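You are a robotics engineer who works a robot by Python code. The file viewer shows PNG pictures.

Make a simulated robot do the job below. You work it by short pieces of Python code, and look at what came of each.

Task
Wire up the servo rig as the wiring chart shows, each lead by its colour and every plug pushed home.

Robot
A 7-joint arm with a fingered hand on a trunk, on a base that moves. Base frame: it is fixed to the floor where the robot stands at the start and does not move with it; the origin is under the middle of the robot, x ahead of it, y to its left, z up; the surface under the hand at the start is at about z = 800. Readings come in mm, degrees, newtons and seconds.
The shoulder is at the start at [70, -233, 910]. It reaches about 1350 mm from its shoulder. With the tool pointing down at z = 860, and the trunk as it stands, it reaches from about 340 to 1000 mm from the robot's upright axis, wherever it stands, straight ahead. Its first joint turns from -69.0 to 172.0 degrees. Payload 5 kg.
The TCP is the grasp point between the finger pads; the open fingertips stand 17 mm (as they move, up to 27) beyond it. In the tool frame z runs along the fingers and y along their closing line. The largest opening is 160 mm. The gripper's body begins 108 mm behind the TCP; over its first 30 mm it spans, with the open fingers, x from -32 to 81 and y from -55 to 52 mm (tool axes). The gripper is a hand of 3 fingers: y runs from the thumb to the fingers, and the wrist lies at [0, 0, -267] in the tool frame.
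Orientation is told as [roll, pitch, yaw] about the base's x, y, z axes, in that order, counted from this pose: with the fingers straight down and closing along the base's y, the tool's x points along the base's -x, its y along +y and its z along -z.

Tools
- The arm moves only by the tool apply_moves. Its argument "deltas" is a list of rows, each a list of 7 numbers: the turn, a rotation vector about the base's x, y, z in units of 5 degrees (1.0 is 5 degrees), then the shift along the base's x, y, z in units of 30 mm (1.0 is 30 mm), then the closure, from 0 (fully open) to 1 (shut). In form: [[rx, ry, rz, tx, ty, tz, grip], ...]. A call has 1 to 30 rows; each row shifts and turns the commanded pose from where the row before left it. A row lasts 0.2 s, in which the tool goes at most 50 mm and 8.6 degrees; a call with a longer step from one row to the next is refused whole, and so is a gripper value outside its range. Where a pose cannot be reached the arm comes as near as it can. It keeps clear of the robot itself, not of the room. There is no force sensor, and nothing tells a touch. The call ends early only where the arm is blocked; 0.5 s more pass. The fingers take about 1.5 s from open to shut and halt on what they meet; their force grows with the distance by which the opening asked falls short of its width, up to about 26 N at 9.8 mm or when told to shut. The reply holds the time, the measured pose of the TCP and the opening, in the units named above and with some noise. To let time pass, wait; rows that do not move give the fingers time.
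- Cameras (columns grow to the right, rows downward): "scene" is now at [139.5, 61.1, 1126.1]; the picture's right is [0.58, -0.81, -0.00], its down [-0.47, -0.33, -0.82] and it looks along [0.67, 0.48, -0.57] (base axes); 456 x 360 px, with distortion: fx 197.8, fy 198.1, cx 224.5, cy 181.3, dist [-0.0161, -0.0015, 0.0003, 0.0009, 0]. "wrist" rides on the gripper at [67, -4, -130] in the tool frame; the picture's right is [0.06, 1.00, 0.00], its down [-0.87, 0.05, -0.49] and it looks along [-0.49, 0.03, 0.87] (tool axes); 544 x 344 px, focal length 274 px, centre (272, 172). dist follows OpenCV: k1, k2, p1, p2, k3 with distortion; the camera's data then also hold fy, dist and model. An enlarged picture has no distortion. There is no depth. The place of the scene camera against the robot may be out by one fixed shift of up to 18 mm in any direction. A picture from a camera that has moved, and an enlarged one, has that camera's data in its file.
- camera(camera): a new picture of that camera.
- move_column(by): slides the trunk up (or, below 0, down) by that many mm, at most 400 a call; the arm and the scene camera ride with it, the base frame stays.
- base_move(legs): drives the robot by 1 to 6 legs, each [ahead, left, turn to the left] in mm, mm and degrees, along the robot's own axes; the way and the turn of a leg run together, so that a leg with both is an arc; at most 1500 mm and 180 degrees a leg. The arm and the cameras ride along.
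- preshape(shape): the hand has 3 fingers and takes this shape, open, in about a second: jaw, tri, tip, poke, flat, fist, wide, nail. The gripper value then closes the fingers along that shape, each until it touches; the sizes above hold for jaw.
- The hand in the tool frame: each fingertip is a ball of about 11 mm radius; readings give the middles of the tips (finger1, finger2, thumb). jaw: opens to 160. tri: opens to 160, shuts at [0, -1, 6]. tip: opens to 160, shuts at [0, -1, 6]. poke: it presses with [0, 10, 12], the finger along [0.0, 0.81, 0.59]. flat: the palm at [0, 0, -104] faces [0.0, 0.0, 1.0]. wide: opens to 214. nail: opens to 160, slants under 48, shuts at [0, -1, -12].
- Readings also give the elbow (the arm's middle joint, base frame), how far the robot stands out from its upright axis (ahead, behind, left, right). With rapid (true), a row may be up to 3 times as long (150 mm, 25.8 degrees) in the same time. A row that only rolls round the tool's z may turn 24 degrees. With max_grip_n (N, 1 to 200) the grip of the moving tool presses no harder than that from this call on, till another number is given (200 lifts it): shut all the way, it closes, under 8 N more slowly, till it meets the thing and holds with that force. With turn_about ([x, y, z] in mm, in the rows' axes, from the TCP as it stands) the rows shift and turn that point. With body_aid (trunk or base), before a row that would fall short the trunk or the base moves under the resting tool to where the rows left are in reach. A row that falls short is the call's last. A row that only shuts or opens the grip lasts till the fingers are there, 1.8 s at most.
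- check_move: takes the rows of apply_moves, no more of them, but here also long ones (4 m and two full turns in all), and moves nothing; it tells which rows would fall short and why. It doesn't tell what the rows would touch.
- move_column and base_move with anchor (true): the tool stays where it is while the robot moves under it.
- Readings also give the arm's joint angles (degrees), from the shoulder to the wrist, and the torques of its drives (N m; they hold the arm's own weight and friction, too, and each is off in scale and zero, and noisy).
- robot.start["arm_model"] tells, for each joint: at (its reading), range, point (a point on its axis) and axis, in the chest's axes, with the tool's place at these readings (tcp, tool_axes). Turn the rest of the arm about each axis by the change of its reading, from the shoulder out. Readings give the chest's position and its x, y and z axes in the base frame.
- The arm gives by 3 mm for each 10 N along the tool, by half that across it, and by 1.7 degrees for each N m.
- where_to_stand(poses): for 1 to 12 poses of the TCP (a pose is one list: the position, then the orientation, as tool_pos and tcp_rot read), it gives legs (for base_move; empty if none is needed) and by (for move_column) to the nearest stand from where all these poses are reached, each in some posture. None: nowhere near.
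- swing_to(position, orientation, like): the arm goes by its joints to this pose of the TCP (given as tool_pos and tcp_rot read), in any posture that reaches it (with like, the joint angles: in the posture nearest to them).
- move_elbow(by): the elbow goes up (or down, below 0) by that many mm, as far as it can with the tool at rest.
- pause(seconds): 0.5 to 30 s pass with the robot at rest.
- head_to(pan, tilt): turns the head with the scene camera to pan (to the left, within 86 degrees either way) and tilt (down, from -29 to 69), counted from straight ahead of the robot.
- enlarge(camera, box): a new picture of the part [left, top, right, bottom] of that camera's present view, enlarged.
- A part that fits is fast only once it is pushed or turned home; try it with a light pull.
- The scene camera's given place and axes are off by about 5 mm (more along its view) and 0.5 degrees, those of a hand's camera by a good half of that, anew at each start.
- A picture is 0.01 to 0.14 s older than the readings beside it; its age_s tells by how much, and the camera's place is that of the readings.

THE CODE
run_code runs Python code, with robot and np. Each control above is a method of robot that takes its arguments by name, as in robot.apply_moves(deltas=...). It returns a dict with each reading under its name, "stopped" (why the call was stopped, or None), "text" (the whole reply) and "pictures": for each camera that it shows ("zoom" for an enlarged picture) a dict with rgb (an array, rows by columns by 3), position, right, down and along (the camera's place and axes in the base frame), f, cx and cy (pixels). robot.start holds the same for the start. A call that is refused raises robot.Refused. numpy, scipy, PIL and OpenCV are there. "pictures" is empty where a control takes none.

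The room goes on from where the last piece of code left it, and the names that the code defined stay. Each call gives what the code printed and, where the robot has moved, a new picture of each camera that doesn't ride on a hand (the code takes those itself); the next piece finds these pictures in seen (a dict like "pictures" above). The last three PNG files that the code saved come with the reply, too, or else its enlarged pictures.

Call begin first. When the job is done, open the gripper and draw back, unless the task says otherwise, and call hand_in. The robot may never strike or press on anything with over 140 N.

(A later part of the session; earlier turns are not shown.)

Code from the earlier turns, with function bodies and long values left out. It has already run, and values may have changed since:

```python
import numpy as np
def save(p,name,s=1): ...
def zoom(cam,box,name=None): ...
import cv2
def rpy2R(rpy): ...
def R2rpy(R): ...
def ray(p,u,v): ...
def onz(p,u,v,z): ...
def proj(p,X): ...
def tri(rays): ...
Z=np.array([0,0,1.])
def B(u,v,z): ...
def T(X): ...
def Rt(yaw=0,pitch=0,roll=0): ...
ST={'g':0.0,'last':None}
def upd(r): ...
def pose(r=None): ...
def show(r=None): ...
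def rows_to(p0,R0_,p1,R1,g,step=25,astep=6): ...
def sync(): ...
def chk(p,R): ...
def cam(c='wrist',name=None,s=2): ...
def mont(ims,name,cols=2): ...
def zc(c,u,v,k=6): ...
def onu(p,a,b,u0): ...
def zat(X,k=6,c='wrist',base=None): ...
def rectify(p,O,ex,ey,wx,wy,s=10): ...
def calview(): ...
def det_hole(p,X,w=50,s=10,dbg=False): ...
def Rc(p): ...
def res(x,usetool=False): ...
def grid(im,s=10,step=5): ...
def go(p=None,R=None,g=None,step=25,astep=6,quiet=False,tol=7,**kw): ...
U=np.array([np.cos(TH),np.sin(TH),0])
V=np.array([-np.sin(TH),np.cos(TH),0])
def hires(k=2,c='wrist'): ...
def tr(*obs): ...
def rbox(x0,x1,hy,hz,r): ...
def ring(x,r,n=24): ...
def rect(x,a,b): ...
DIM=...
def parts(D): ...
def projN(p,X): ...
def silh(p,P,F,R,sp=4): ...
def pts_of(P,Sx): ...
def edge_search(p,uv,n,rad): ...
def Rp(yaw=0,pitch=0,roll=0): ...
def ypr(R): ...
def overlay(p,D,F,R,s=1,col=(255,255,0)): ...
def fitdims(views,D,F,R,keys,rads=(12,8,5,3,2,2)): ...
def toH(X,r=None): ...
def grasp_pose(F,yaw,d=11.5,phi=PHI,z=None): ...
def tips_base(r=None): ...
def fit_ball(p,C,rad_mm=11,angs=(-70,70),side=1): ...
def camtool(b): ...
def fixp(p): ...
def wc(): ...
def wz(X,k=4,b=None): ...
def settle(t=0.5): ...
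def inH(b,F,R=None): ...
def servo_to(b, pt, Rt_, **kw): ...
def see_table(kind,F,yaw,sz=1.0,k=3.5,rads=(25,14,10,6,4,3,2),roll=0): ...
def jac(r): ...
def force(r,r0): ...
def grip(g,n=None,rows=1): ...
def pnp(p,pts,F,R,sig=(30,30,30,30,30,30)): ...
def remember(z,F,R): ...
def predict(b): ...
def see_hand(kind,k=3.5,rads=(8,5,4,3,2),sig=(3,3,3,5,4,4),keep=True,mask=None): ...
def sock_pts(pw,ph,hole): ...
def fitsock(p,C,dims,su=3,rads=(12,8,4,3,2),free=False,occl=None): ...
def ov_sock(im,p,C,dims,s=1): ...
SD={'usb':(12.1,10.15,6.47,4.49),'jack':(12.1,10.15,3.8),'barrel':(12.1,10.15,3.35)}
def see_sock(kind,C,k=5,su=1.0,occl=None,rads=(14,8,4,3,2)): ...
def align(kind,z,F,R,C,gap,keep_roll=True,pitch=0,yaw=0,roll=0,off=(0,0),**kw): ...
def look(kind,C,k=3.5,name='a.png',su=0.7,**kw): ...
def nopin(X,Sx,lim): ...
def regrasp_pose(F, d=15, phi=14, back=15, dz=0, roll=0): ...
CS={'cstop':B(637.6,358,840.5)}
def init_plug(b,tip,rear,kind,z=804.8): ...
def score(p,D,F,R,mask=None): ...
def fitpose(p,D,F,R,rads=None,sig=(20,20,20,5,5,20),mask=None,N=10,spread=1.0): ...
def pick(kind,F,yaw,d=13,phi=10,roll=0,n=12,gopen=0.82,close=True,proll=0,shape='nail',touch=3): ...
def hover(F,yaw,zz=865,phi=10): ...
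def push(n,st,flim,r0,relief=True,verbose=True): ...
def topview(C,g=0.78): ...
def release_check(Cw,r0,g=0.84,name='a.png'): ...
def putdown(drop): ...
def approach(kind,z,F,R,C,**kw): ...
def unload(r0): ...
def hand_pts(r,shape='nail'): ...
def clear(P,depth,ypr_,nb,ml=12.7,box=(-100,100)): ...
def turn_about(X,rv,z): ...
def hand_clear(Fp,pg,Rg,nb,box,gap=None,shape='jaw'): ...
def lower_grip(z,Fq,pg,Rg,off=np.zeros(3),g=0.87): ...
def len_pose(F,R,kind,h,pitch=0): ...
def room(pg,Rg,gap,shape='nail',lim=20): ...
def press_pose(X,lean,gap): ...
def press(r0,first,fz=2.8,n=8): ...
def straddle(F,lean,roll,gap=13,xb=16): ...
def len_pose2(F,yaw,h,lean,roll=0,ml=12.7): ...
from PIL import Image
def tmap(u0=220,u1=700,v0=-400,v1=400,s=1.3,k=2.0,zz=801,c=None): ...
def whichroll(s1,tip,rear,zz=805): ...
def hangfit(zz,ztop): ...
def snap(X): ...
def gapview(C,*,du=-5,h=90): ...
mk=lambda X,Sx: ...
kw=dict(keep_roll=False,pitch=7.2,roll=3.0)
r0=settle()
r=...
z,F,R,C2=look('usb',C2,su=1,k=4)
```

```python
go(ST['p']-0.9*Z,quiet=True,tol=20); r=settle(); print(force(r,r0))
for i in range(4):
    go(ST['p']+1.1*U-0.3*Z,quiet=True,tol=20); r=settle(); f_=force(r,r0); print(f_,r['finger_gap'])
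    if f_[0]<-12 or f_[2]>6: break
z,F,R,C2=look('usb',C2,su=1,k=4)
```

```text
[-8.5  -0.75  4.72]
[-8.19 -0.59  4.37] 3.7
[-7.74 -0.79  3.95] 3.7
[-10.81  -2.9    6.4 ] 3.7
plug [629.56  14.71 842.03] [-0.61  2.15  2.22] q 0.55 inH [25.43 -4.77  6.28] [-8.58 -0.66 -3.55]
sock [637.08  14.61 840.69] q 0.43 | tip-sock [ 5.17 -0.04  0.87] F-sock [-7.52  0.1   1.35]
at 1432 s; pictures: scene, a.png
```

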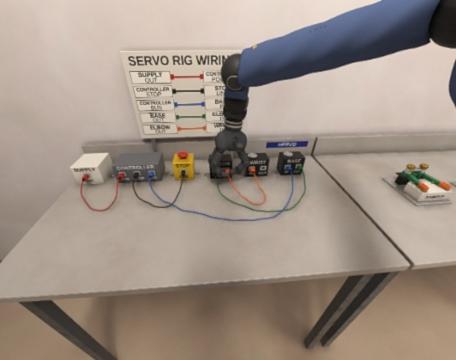

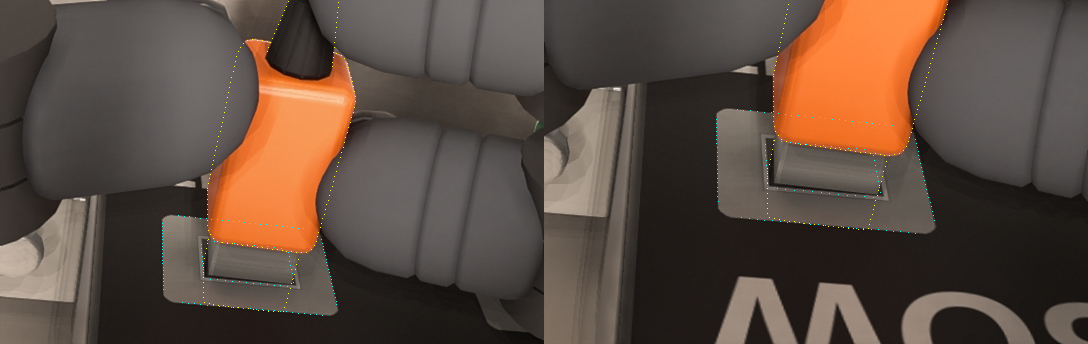

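```python
go(ST['p']+1.1*Z-0.3*V,quiet=True,tol=20); r=settle(); print(force(r,r0))
for i in range(2):
    go(ST['p']+1.0*U,quiet=True,tol=20); r=settle(); f_=force(r,r0); print(f_,r['finger_gap'])
    if f_[0]<-13.5 or f_[2]>6: break
z,F,R,C2=look('usb',C2,su=1,k=4)
```

```text
[-7.39 -1.6   2.51]
[-10.33  -1.2    2.07] 3.7
[-12.89  -1.29   2.93] 3.7
plug [631.98  14.92 841.73] [1.48 7.82 2.11] q 0.51 inH [24.66 -4.3   6.12] [-7.04  5.01 -3.65]
sock [638.99  14.98 840.07] q 0.42 | tip-sock [ 5.57  0.27 -0.07] F-sock [-7.01 -0.06  1.66]
at 1435 s; pictures: scene, a.png
```

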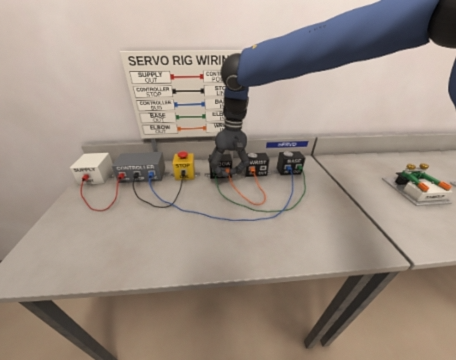

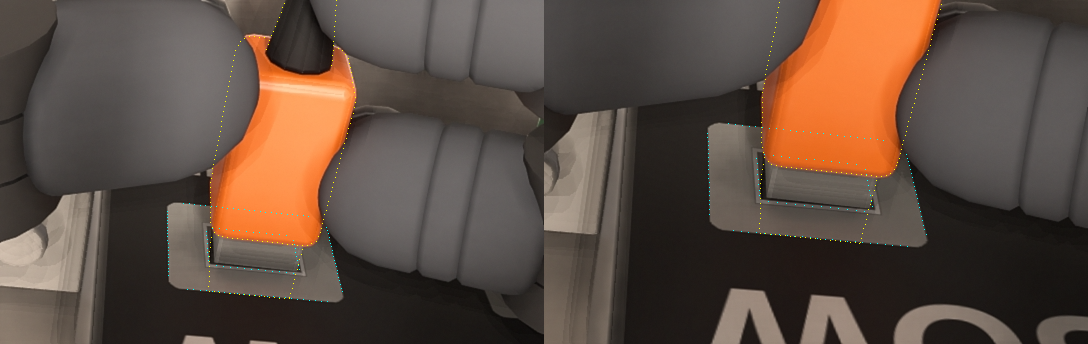

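```python
unload(r0); grip(0.89,8); r=settle(); print(force(r,r0))
go(ST['p']+B(0,-1.5,4),step=2,quiet=True,tol=12); r=settle(); print(force(r,r0))
grip(0.87)
go(ST['p']+B(-1,0,14),step=3,quiet=True); r=settle(); print(force(r,r0))
go(ST['p']+B(-6,0,20),step=6); settle()
b=wc(); z=wz(C2-14*U,4,b)
Image.fromarray(z['rgb']).resize((1088,688)).save('w.png')
```

```text
unloaded [-0.96 -0.94  3.65]
gap 18.8 [[14.9, 19.4, -12.1], [-14.3, 20.4, -13.3], [0.1, -21.4, -13.3]]
[-0.19 -2.16  4.09]
[ 0.2  -0.02 -0.68]
gap 19.8 [[15.1, 21.2, -11.6], [-14.9, 18.7, -12.7], [-0.4, -22.2, -12.3]]
[0.   0.18 0.1 ]
t 1444.8 uvz [599.9   14.62 874.4 ] rpy [5.9 2.2 8. ] gap 19.7 j [ 127.   23. -122.   99.  -64.   35.   66.] stop None
   err [-1.13 -1.09 -0.94] [ 0.12 -0.16 -0.16]
at 1445 s; pictures: scene, w.png
```

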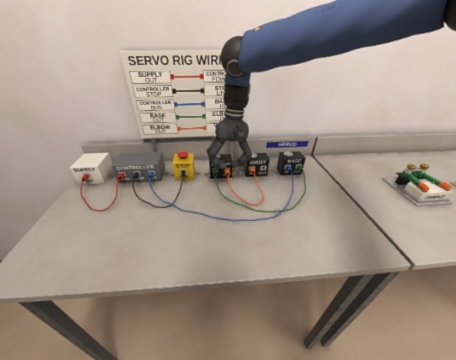

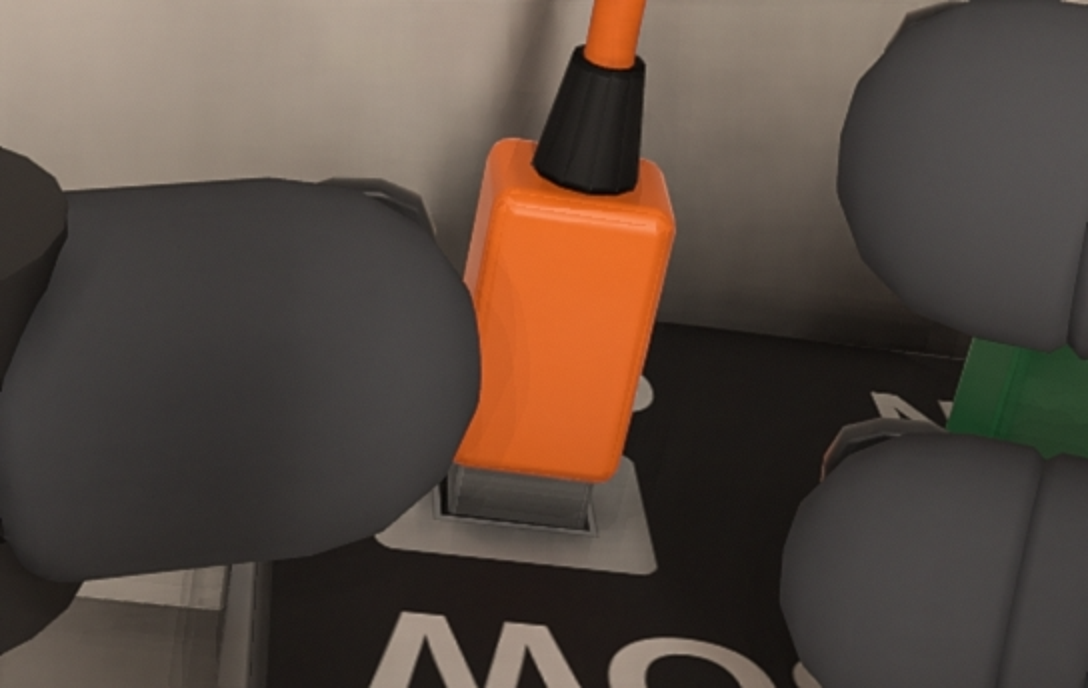

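```python
Cw=B(638.3,14.8,840.3); CS['eout']=Cw.copy(); Fq=Cw-6.5*U
go(B(585,14,935),Rt(),step=15)
upd(robot.preshape(shape='jaw')); grip(0.87,20); sync()
pg,Rg=regrasp_pose(Fq,15,14,12,2,9)
print(T(pg),hand_clear(Fq,pg,Rg,46,(-17,72),gap=7),hand_clear(Fq,pg,Rg,46,(-17,72),gap=21), room(pg,Rg,21,'jaw',lim=12))
go(pg+B(-4,0,60),Rg,step=12); go(pg+B(-2,0,28),step=8); settle()
b=wc(); z=wz(Fq-8*U,4,b)
mk=lambda X,Sx:nopin(X,Sx,0.2)
F,R,q=fitpose(z,DIM['usb'],Fq,Rp(),sig=(4,4,1.5,2,3,2),rads=(20,14,8,4,3,2),mask=mk)
print(T(F),ypr(R),q)
mont([overlay(z,DIM['usb'],F,R)],'a.png'); Image.fromarray(b['rgb']).resize((1088,688)).save('w.png')
```

```text
t 1446.8 uvz [583.67  14.38 933.8 ] rpy [ 0.1  0.1 -0.2] gap 19.7 j [ 132.   21. -121.  100.  -70.   36.   74.] stop None
   err [-1.33  0.38 -1.2 ] [ 0.1  0.1 -0.2]
gap 21.8 [[15.0, 18.9, 6.2], [-15.6, 19.0, 6.2], [0.3, -21.7, 3.2]]
[605.59  12.48 845.35] [(np.float64(3.9), np.float64(10.2)), (np.float64(3.9), np.float64(3.7))] [(np.float64(-0.1), np.float64(12.0)), (np.float64(-0.2), np.float64(5.5))] {'fing-elbow': 11.9}
t 1452.6 uvz [602.42  12.08 904.7 ] rpy [  5.8 -13.6  12.4] gap 22.0 j [ 131.   29. -120.  109.  -59.   20.   67.] stop None
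   err [ 0.83 -0.4  -0.65] [-0.25  0.06  0.02]
t 1454.2 uvz [603.24  11.07 872.6 ] rpy [  5.8 -14.   12.4] gap 22.0 j [ 129.   29. -121.  110.  -57.   17.   68.] stop None
   err [-0.35 -1.41 -0.75] [-0.16 -0.33  0.02]
[630.34  13.96 843.03] [0.35 2.82 1.41] 0.6640625
at 1455 s; pictures: scene, a.png, w.png
```

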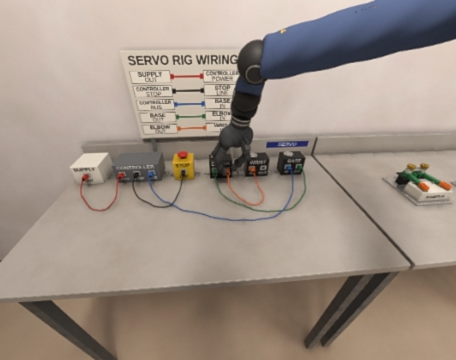

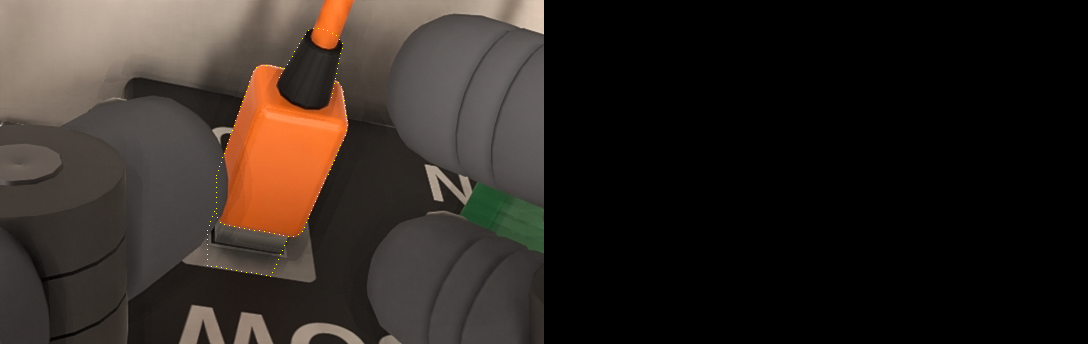

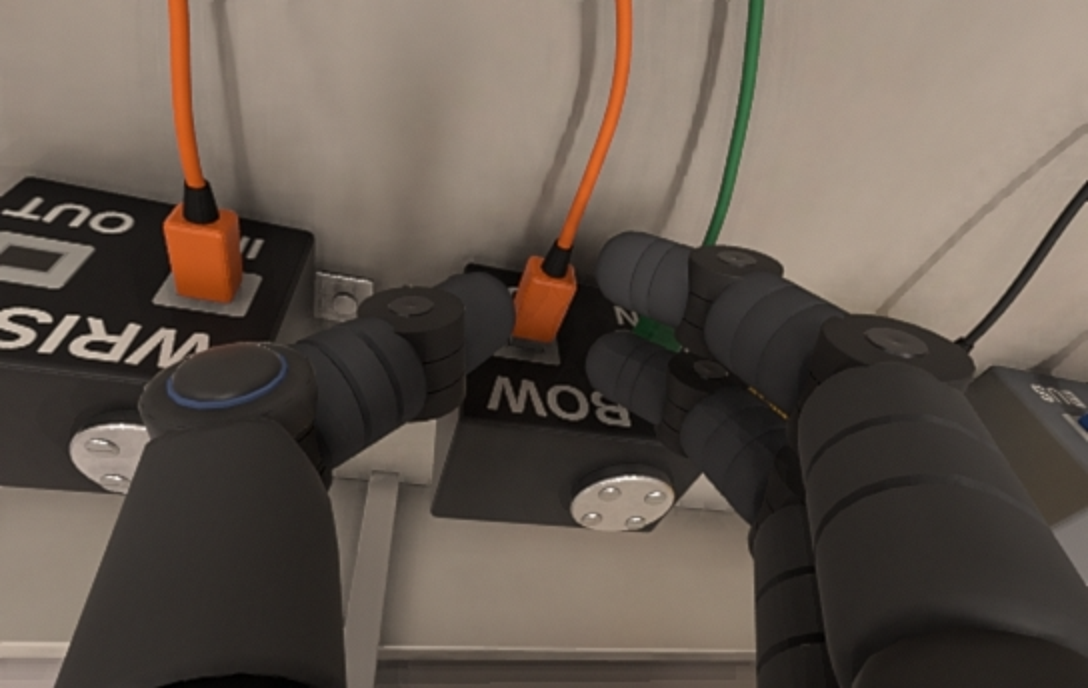

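```python
Fq=F.copy(); Fq[2]-=0.5
pg,Rg=regrasp_pose(Fq,15.5,14,12,2,9)
r0=lower_grip(z,Fq,pg,Rg,off=-0.7*V,g=0.89)
grip(1.0,16,4); r=settle(); print(force(r,r0))
z,F,R=see_hand('usb',4,rads=(14,8,4,3,2),sig=(3,3,1.5,2,3,2),mask=mk); o1=overlay(z,DIM['usb'],F,R)
mont([o1],'a.png')
```

```text
gap 18.7 [[15.3, 17.3, 5.3], [-14.6, 17.3, 6.3], [-0.2, -19.0, 3.8]]
[-0.41  0.44 -0.6 ]
[-0.66  0.39  0.25]
[-0.85  0.23  0.22]
gap 8.2 [[16.3, 11.4, 5.8], [-15.1, 13.7, 5.4], [0.3, -17.8, 4.9]]
[-1.21 -1.85 -0.93]
plug [632.07  15.05 842.48] [3.12 1.95 0.95] q 0.52 inH [ 25.14  -4.11 -11.36] [-10.95  14.14  -7.28]
at 1464 s; pictures: scene, a.png
```

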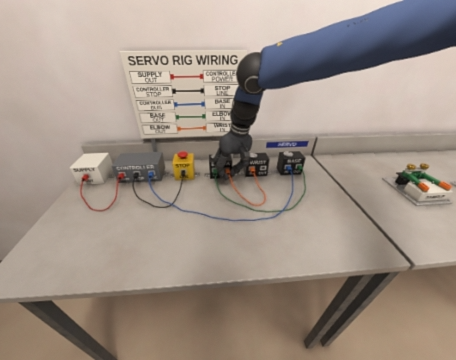

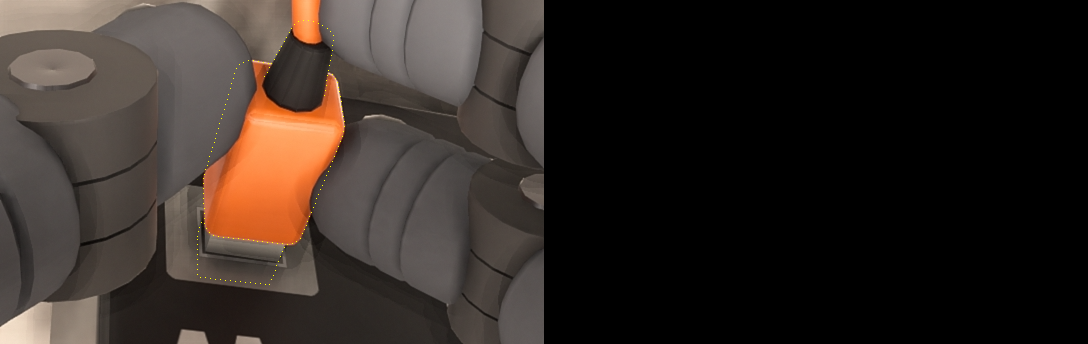

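```python
go(ST['p']+0.9*V-0.7*Z,quiet=True); grip(1.0,22,2); r=settle(); print(force(r,r0))
print(push(16,1.3,26,r0))
z,F,R=see_hand('usb',4,rads=(14,8,4,3,2),sig=(3,3,1.5,2,3,2),mask=mk)
mont([o1,overlay(z,DIM['usb'],F,R)],'a.png')
```

```text
gap 7.7 [[16.3, 11.4, 5.8], [-14.8, 13.6, 5.1], [-0.3, -16.4, 5.1]]
[-3.37 -3.1  -0.64]
  F [-3.99 -2.85 -0.34] tcp [605.24  11.09 848.38] 7.6
  F [-8.59 -3.   -0.08] tcp [605.23  11.42 847.78] 7.6
  F [-10.29  -2.58  -1.12] tcp [605.64  10.7  847.59] 7.6
  F [-12.58  -3.33  -0.55] tcp [606.03  10.89 847.67] 7.6
  F [-15.27  -2.94  -0.53] tcp [608.03   9.71 847.2 ] 7.5
  F [-10.15  -1.78  -0.43] tcp [609.78  11.02 846.85] 7.5
  F [-11.65  -1.37  -0.17] tcp [610.96  11.29 847.77] 7.5
  F [-16.47  -1.25  -0.97] tcp [611.06  10.62 847.11] 7.0
  F [-18.12  -1.46  -1.44] tcp [611.64  11.44 847.27] 7.0
  F [-23.98  -1.16  -1.36] tcp [611.29  10.36 846.67] 7.0
  F [-25.41  -1.16  -1.03] tcp [611.48  10.2  846.63] 7.0
  F [-29.02  -1.47  -1.02] tcp [612.7   10.71 846.57] 7.0
True
plug [638.18  14.44 841.44] [1.78 2.87 1.53] q 0.48 inH [ 23.88  -2.99 -10.48] [-12.68  14.31  -7.06]
at 1476 s; pictures: scene, a.png
```

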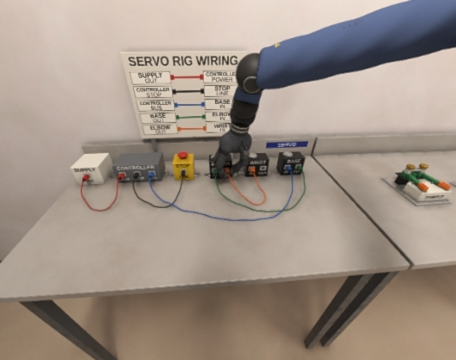

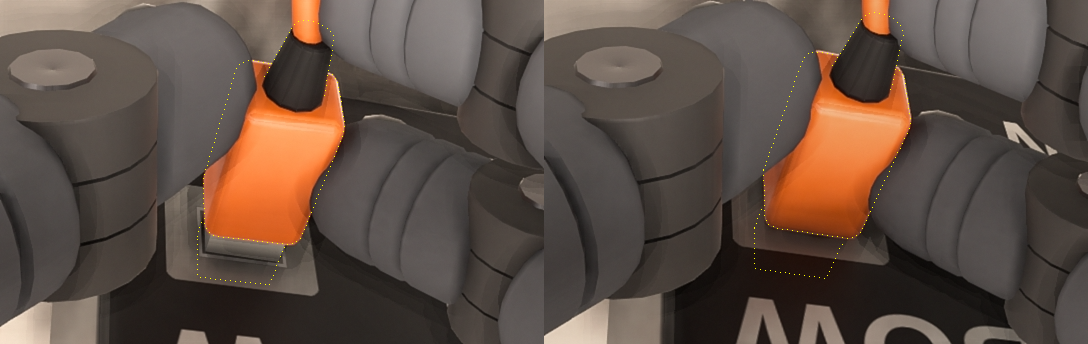

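```python
unload(r0); grip(0.89,8)
go(ST['p']+B(-2,-1,18),step=3,quiet=True); go(ST['p']+B(-8,0,72),step=15)
go(ST['p'],Rt(),quiet=True)
ims=[]
for k_ in ('eout','ein','win'):
    g_,im=gapview(CS[k_],du=-4,h=85); cv2.putText(im,k_,(5,20),0,0.7,(255,255,0),2); ims.append(im)
Image.fromarray(np.hstack(ims)).save('g.png')
```

```text
unloaded [-3.98 -0.87 -3.03]
gap 18.8 [[15.4, 19.3, 6.2], [-15.7, 19.6, 5.8], [0.1, -21.1, 5.4]]
t 1484.7 uvz [603.84  10.66 937.4 ] rpy [  6.1 -13.4  12.3] gap 18.0 j [ 133.   29. -120.  108.  -60.   23.   66.] stop None
   err [ 1.17 -0.19 -0.41] [-0.19 -0.05 -0.01]
cam [ -5.05  -0.1  213.61]
cam [ -5.23   0.45 212.96]
cam [ -4.05  -1.39 214.27]
at 1493 s; pictures: scene, g.png
```

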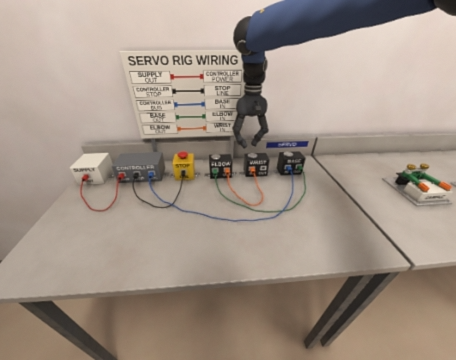

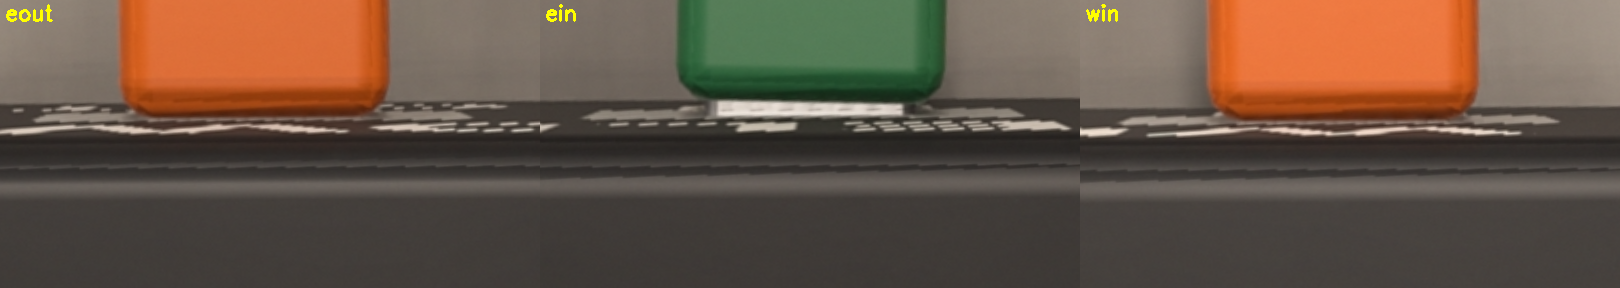

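```python
Cw=B(638.4,60.2,840.3); Fq=Cw-0.8*U
for ro in (0,-4,-8,-12):
    pg,Rg=regrasp_pose(Fq,15.5,14,12,2,ro)
    print(ro,T(pg),hand_clear(Fq,pg,Rg,-45.5,(-63,26),gap=7),hand_clear(Fq,pg,Rg,-45.5,(-63,26),gap=18.5), room(pg,Rg,19,'jaw',lim=15))
```

```text
0 [610.89  58.39 845.68] [(np.float64(4.5), np.float64(5.0)), (np.float64(4.5), np.float64(4.2))] [(np.float64(0.0), np.float64(5.1)), (np.float64(0.0), np.float64(4.3))] {'fing-elbow': 5.2}
-4 [610.89  58.63 845.8 ] [(np.float64(6.2), np.float64(5.0)), (np.float64(6.2), np.float64(4.2))] [(np.float64(1.4), np.float64(5.1)), (np.float64(1.4), np.float64(4.3))] {'fing-elbow': 5.2}
-8 [610.89  58.87 845.9 ] [(np.float64(7.7), np.float64(5.0)), (np.float64(7.7), np.float64(4.2))] [(np.float64(2.8), np.float64(5.1)), (np.float64(2.8), np.float64(4.3))] {'fing-elbow': 5.2}
-12 [610.89  59.13 845.98] [(np.float64(8.8), np.float64(5.0)), (np.float64(8.8), np.float64(4.2))] [(np.float64(4.3), np.float64(5.1)), (np.float64(4.3), np.float64(4.3))] {'fing-elbow': 5.2}
at 1493 s; pictures: none, as the robot has not moved
```

```python
pg,Rg=regrasp_pose(Fq,15.5,14,12,2,-8)
go(B(598,58,935),Rt(),step=20,quiet=True)
go(pg+B(-4,0,60),Rg,step=12); go(pg+B(-2,0,28),step=8); settle()
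b=wc(); z=wz(Fq-8*U,4,b)
F,R,q=fitpose(z,DIM['usb'],Fq,Rp(),sig=(4,4,1.5,2,3,2),rads=(20,14,8,4,3,2),mask=mk)
print(T(F),ypr(R),q)
mont([overlay(z,DIM['usb'],F,R)],'a.png'); Image.fromarray(b['rgb']).resize((1088,688)).save('w.png')
```

```text
t 1496.2 uvz [608.15  57.32 904.1 ] rpy [-10.9  -9.5  16. ] gap 18.0 j [ 133.   13. -124.  102.  -67.   23.   68.] stop None
   err [ 1.25 -1.55 -1.8 ] [-0.11  0.03  0.24]
t 1497.6 uvz [608.53  59.72 872.1 ] rpy [-10.9  -9.4  15.9] gap 18.0 j [ 131.   13. -124.  103.  -66.   21.   69.] stop None
   err [-0.36  0.85 -1.8 ] [-0.13  0.13  0.14]
[637.36  60.36 840.49] [-1.09 -1.79 -0.32] 0.608
at 1498 s; pictures: scene, a.png, w.png
```

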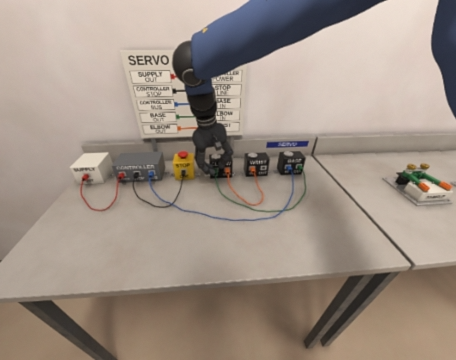

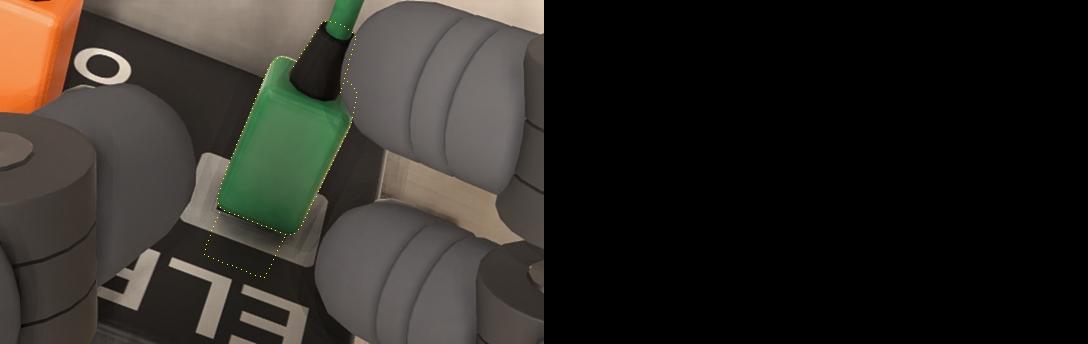

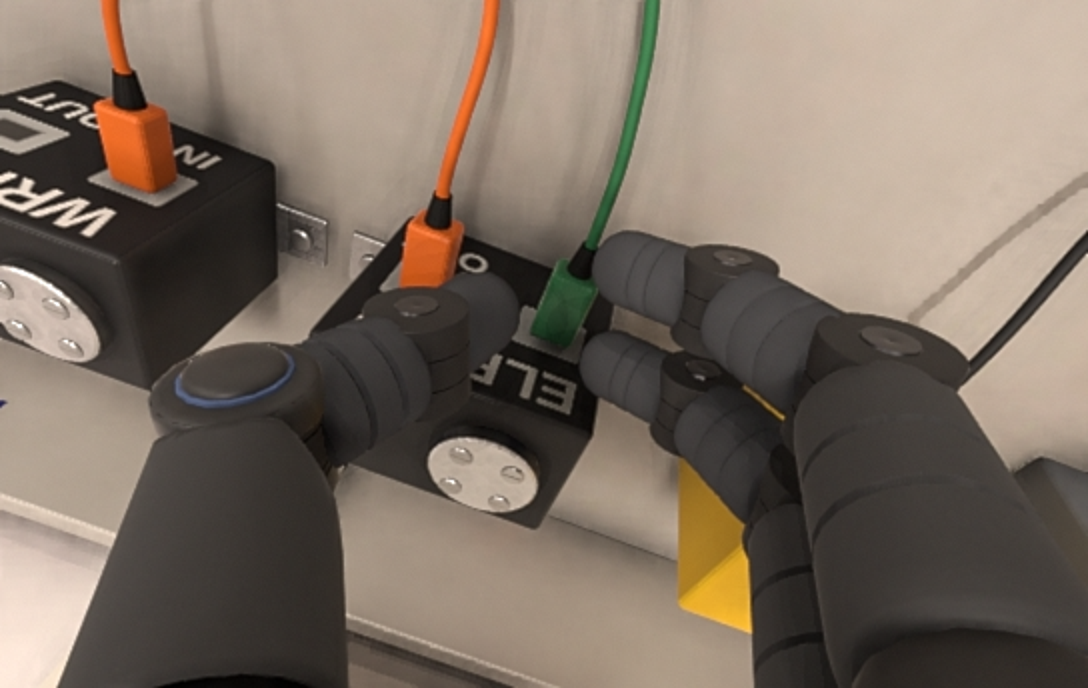

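```python
Fq=F.copy(); Fq[2]+=0.3
pg,Rg=regrasp_pose(Fq,15.5,14,12,2,-8)
r0=lower_grip(z,Fq,pg,Rg,g=0.89)
grip(1.0,22,4); r=settle(); print(force(r,r0))
z,F,R=see_hand('usb',4,rads=(14,8,4,3,2),sig=(3,3,1.5,2,3,2),mask=mk); o1=overlay(z,DIM['usb'],F,R)
print(push(12,1.3,25,r0))
z,F,R=see_hand('usb',4,rads=(14,8,4,3,2),sig=(3,3,1.5,2,3,2),mask=mk)
mont([o1,overlay(z,DIM['usb'],F,R)],'a.png')
```

```text
gap 18.0 [[15.4, 19.3, 6.2], [-15.5, 19.3, 6.3], [0.1, -21.1, 5.4]]
[-0.08  0.17  0.19]
[0.2  0.28 0.22]
[-0.42  0.02  0.13]
gap 6.4 [[15.1, 14.3, 6.6], [-15.2, 12.8, 6.4], [-0.2, -15.9, 5.0]]
[ 0.67 -1.19  0.22]
plug [637.68  59.55 841.06] [ 1.39 -0.86 -0.83] q 0.53 inH [ 24.58  -3.91 -11.98] [-12.85  10.86   7.48]
  F [-2.43 -1.22  0.51] tcp [611.12  58.18 847.92] 6.7
  F [-7.21 -1.56 -0.2 ] tcp [611.25  59.67 848.11] 6.6
  F [-10.81  -1.46   0.78] tcp [611.68  59.6  847.94] 6.6
  F [-12.59  -1.86   1.58] tcp [611.88  59.34 847.31] 6.6
  F [-15.41  -1.77   1.63] tcp [612.06  59.27 847.33] 6.6
  F [-19.74  -1.63   1.14] tcp [611.91  58.61 848.37] 6.6
  F [-25.89  -1.82   1.58] tcp [612.35  57.97 847.99] 6.6
True
plug [637.91  59.73 840.68] [ 0.85 -0.11 -1.52] q 0.5 inH [ 23.58  -3.14 -11.99] [-13.43  11.37   6.71]
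at 1511 s; pictures: scene, a.png
```

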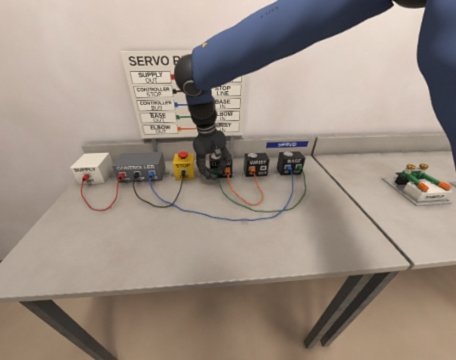

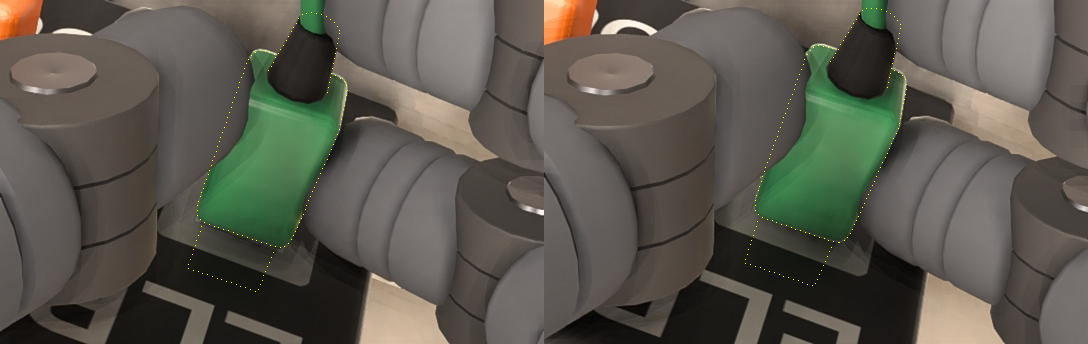

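```python
unload(r0); grip(0.89,8)
go(ST['p']+B(-2,1,18),step=3,quiet=True); go(ST['p']+B(-8,0,72),step=15)
go(ST['p'],Rt(),quiet=True)
GV={}
for k_ in ('ein','eout','win','bin','bout'):
    g_,im=gapview(CS[k_],du=-4,h=85); cv2.putText(im,k_,(5,20),0,0.7,(255,255,0),2); GV[k_]=im
l=list(GV.values())+[np.zeros_like(im)]
Image.fromarray(np.vstack([np.hstack(l[:3]),np.hstack(l[3:6])])).save('g.png')
```

```text
unloaded [-3.73  1.28  0.63]
gap 18.1 [[15.2, 18.7, 5.5], [-15.5, 20.6, 5.8], [-0.7, -21.1, 5.4]]
t 1519.4 uvz [603.12  58.69 937.6 ] rpy [-10.8  -9.6  15.5] gap 17.8 j [ 136.   13. -123.  102.  -68.   26.   67.] stop None
   err [ 0.14 -1.3  -0.27] [-0.11 -0.12  0.02]
cam [ -3.97   0.76 212.77]
cam [ -4.39  -0.32 213.62]
cam [ -4.42  -1.57 212.07]
cam [ -3.74   0.92 213.57]
cam [ -5.19  -1.22 212.11]
at 1531 s; pictures: scene, g.png
```

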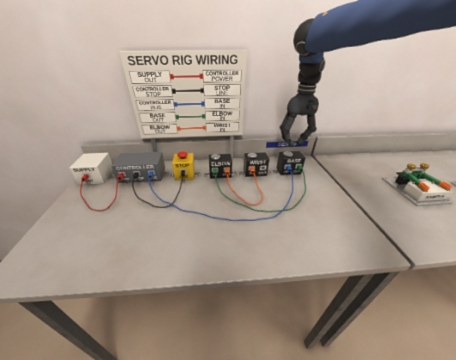

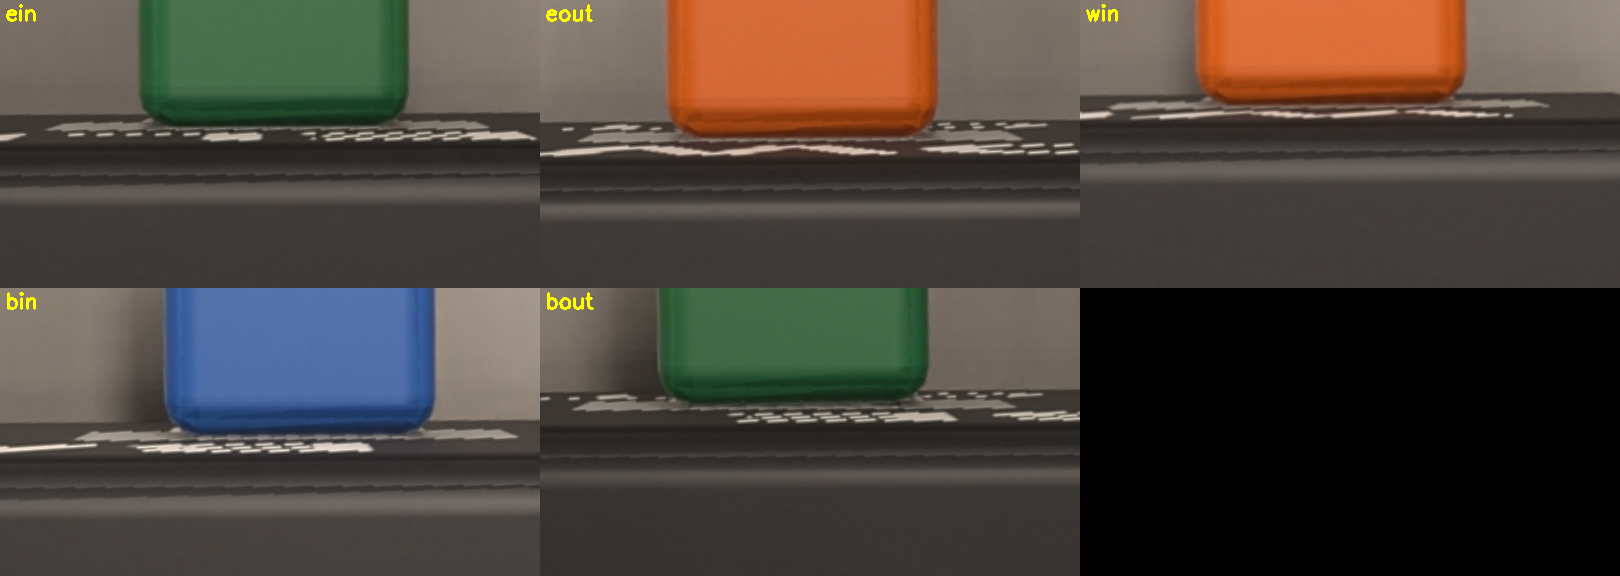

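```python
go(B(560,-100,975),Rt(),step=25)
r=upd(robot.base_move(legs=[[0,400,0]])); sync(); show(); print(r['text'])
go(B(600,189,945),Rt(),step=25)
for k_ in ('line','sup'):
    print(chk(CS[k_]+B(62,7,100),Rt()))
```

```text
t 1533.5 uvz [ 558.51 -102.07  975.8 ] rpy [-0.3 -0.1  0.2] gap 17.9 j [ 140.   29. -127.  104.  -72.   38.   66.] stop None
   err [-1.49 -2.07  0.8 ] [-0.3 -0.1  0.2]
t 1536.3 uvz [560.71 298.55 975.1 ] rpy [-0.2 -0.1  0. ] gap 17.9 j [ 140.   29. -127.  104.  -72.   38.   66.] stop None
time: 1535.8
tool_pos: [436.1, 462.0, 975.1]
tcp_rot: [-0.3, -0.1, 18.6]
finger_gap: 17.9
shape: jaw
fingertips: [[15.2, 18.7, 5.5], [-15.5, 20.6, 5.8], [-0.7, -21.1, 5.4]]
joint angles: [140.1, 29.6, -127.5, 104.2, -71.5, 38.3, 66.2]
joint torques: [41.25, -2.88, 12.5, -10.97, -0.12, 0.12, -0.11]
elbow: [223.3, 78.1, 1402.2]
trunk travel left (down, up): [-420.0, 520.0]
robot x, y, heading: [-323.5, 406.7, 18.1]
stands out: [797.0, 280.0, 280.0, 582.0]
chest position: [-315.3, 410.2, 1029.3]
chest axes: [[0.9494, 0.314, -0.0041], [-0.314, 0.9494, 0.0007], [0.0041, 0.0006, 1.0]]
head pan, tilt: [-4.9, 35.0]
t 1537.8 uvz [598.76 189.63 943.7 ] rpy [0. 0. 0.] gap 17.9 j [ 139.   34. -134.   99.  -72.   36.   55.] stop None
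   err [-1.24  0.63 -1.3 ] [0. 0. 0.]
every row is in reach
fingertips at the last pose, as now bent (base frame): [[583.0, 416.0, 934.0], [611.0, 426.0, 934.0], [609.0, 384.0, 936.0]]
every row is in reach
fingertips at the last pose, as now bent (base frame): [[467.0, 756.0, 934.0], [496.0, 766.0, 934.0], [494.0, 724.0, 935.0]]
at 1538 s; pictures: scene
```

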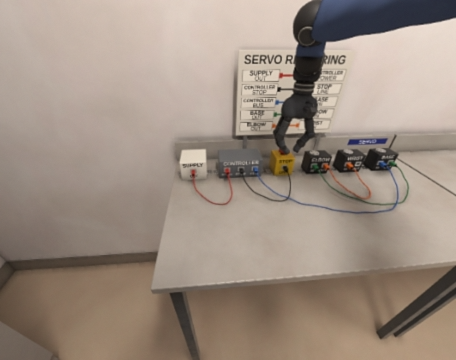

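```python
GV2={}
for k_ in ('line','bus','cstop','pow','sup'):
    g_,im=gapview(CS[k_],du=-5,h=103); cv2.putText(im,k_,(5,20),0,0.7,(255,255,0),2); GV2[k_]=im
l=list(GV2.values())+[np.zeros_like(im)]
Image.fromarray(np.vstack([np.hstack(l[:3]),np.hstack(l[3:6])])).save('g.png')
```

```text
cam [ -5.21   0.03 232.1 ]
cam [ -6.1   -1.38 230.92]
cam [ -5.74  -0.98 232.01]
cam [ -6.5   -0.31 231.85]
cam [ -6.16   1.66 232.19]
at 1550 s; pictures: scene, g.png
```

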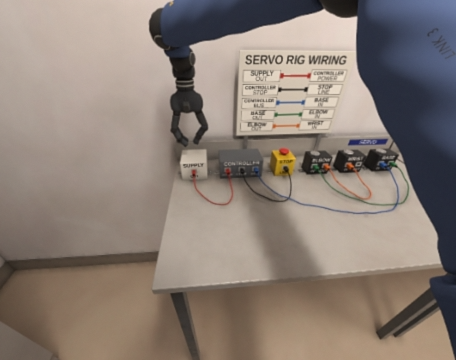

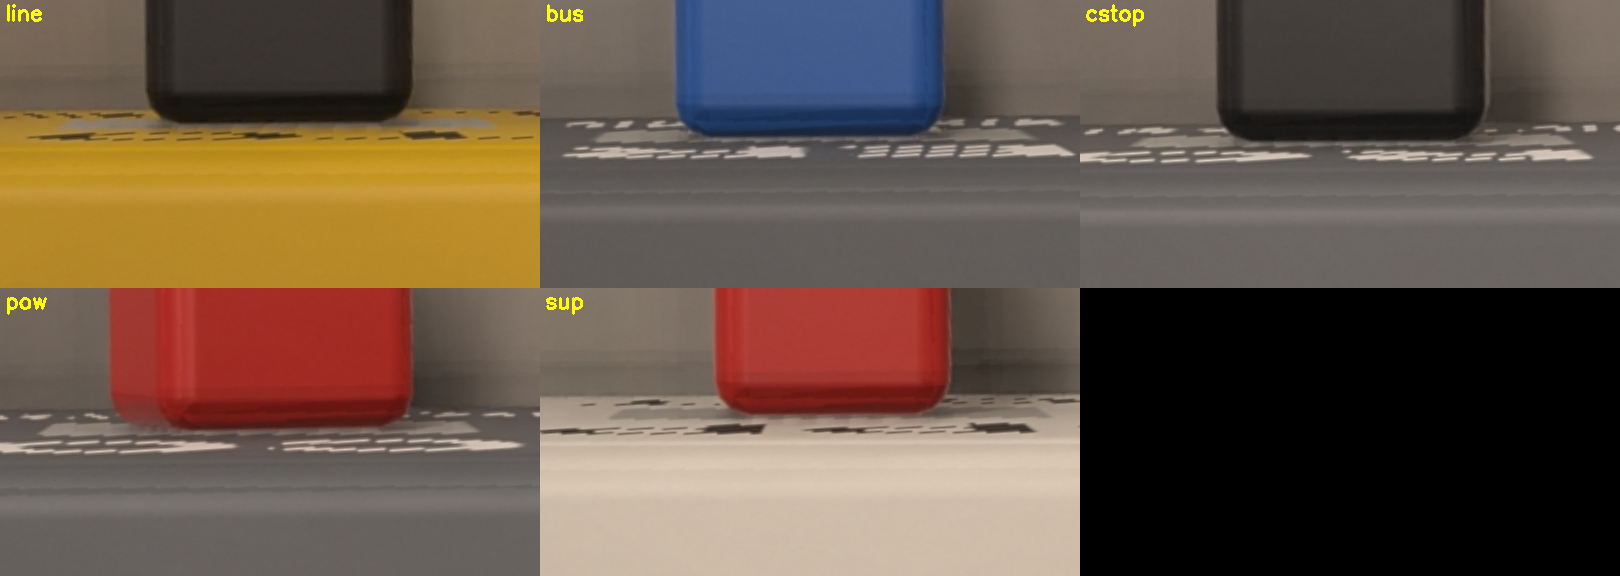

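```python
go(B(560,530,1000),Rt(),step=25)
go(B(400,250,1080),Rt(),step=30)
grip(0.0,200)
r=upd(robot.base_move(legs=[[0,-330,0]])); sync(); show()
go(B(380,-230,1080),Rt(),step=30)
robot.pause(seconds=3)
a=zat(B(640,380,900),2.6,'scene')['rgb']; c=zat(B(640,-40,900),2.6,'scene')['rgb']
Image.fromarray(np.hstack([a,c])).resize((1824,720),Image.BICUBIC).save('s.png')
```

```text
t 1551.4 uvz [558.22 530.67 999.4 ] rpy [-0.1 -0.4  0. ] gap 17.9 j [ 136.   12. -117.   95.  -70.   43.   80.] stop None
   err [-1.78  0.67 -0.6 ] [-0.1 -0.4 -0. ]
t 1554.2 uvz [ 397.68  248.33 1079.7 ] rpy [ 0.  -0.3  0. ] gap 17.9 j [ 158.   38. -127.  119.  -77.   48.   68.] stop None
   err [-2.32 -1.67 -0.3 ] [-0.  -0.3  0. ]
gap 159.0 [[14.9, 90.1, 6.3], [-15.5, 90.6, 5.5], [-0.6, -92.1, 3.8]]
t 1559.0 uvz [ 394.48  -83.17 1081.4 ] rpy [-0.1  0.   0. ] gap 157.9 j [ 158.   38. -127.  119.  -78.   48.   68.] stop None
t 1561.1 uvz [ 382.6  -232.58 1076.8 ] rpy [-0.1  0.   0. ] gap 157.9 j [ 167.   46. -141.  118.  -84.   46.   50.] stop None
   err [ 2.6  -2.58 -3.2 ] [-0.1  0.   0. ]
at 1564 s; pictures: scene, s.png
```

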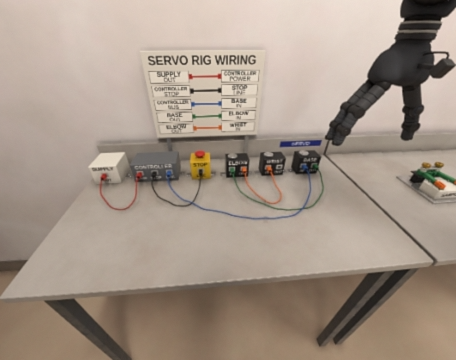

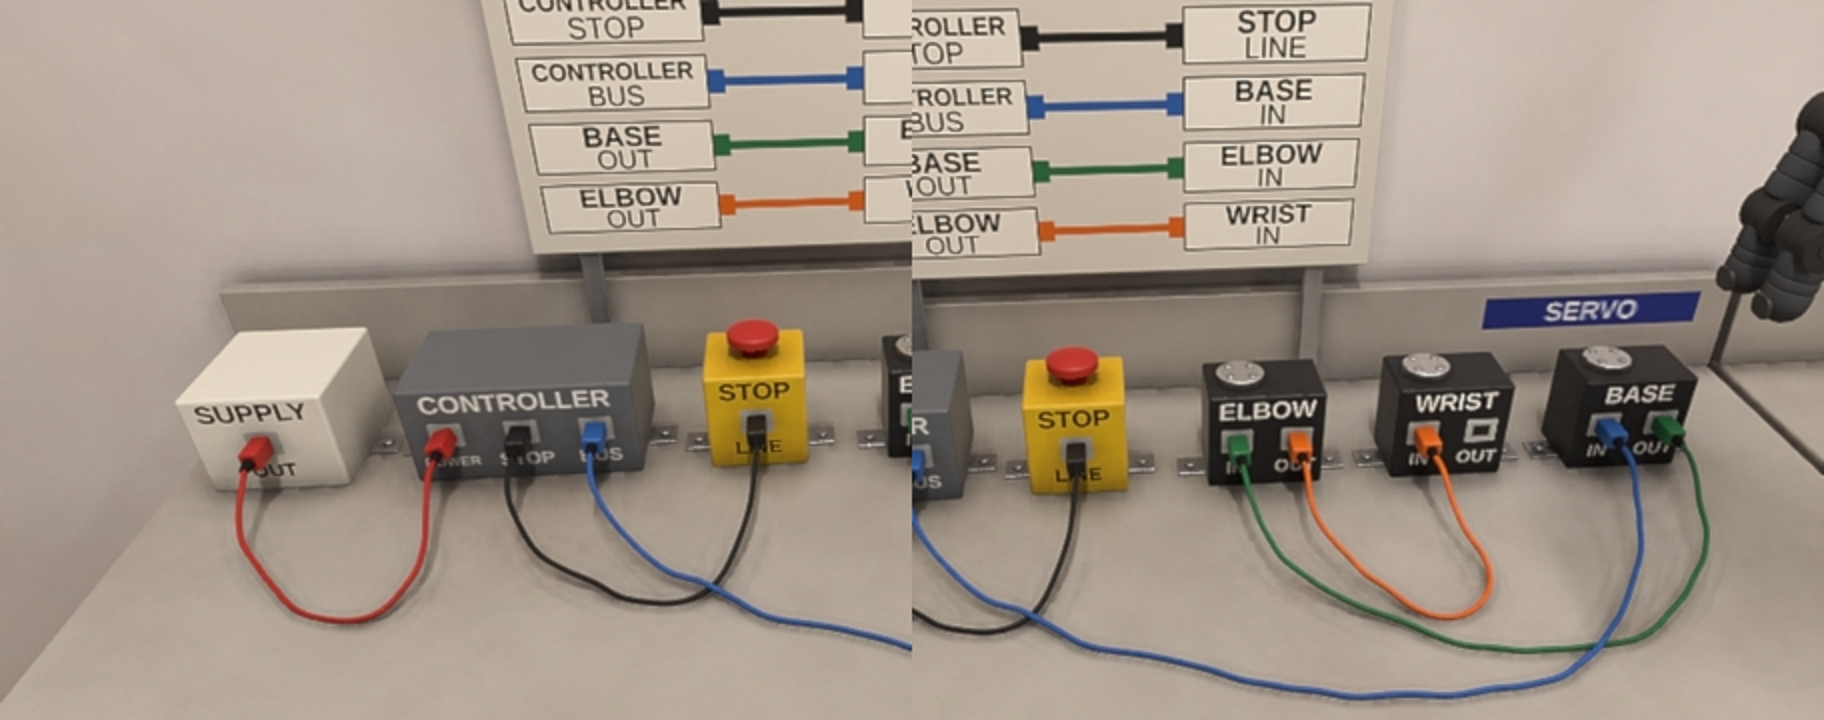

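Request:
hand_in()

```text
Handed in.
```

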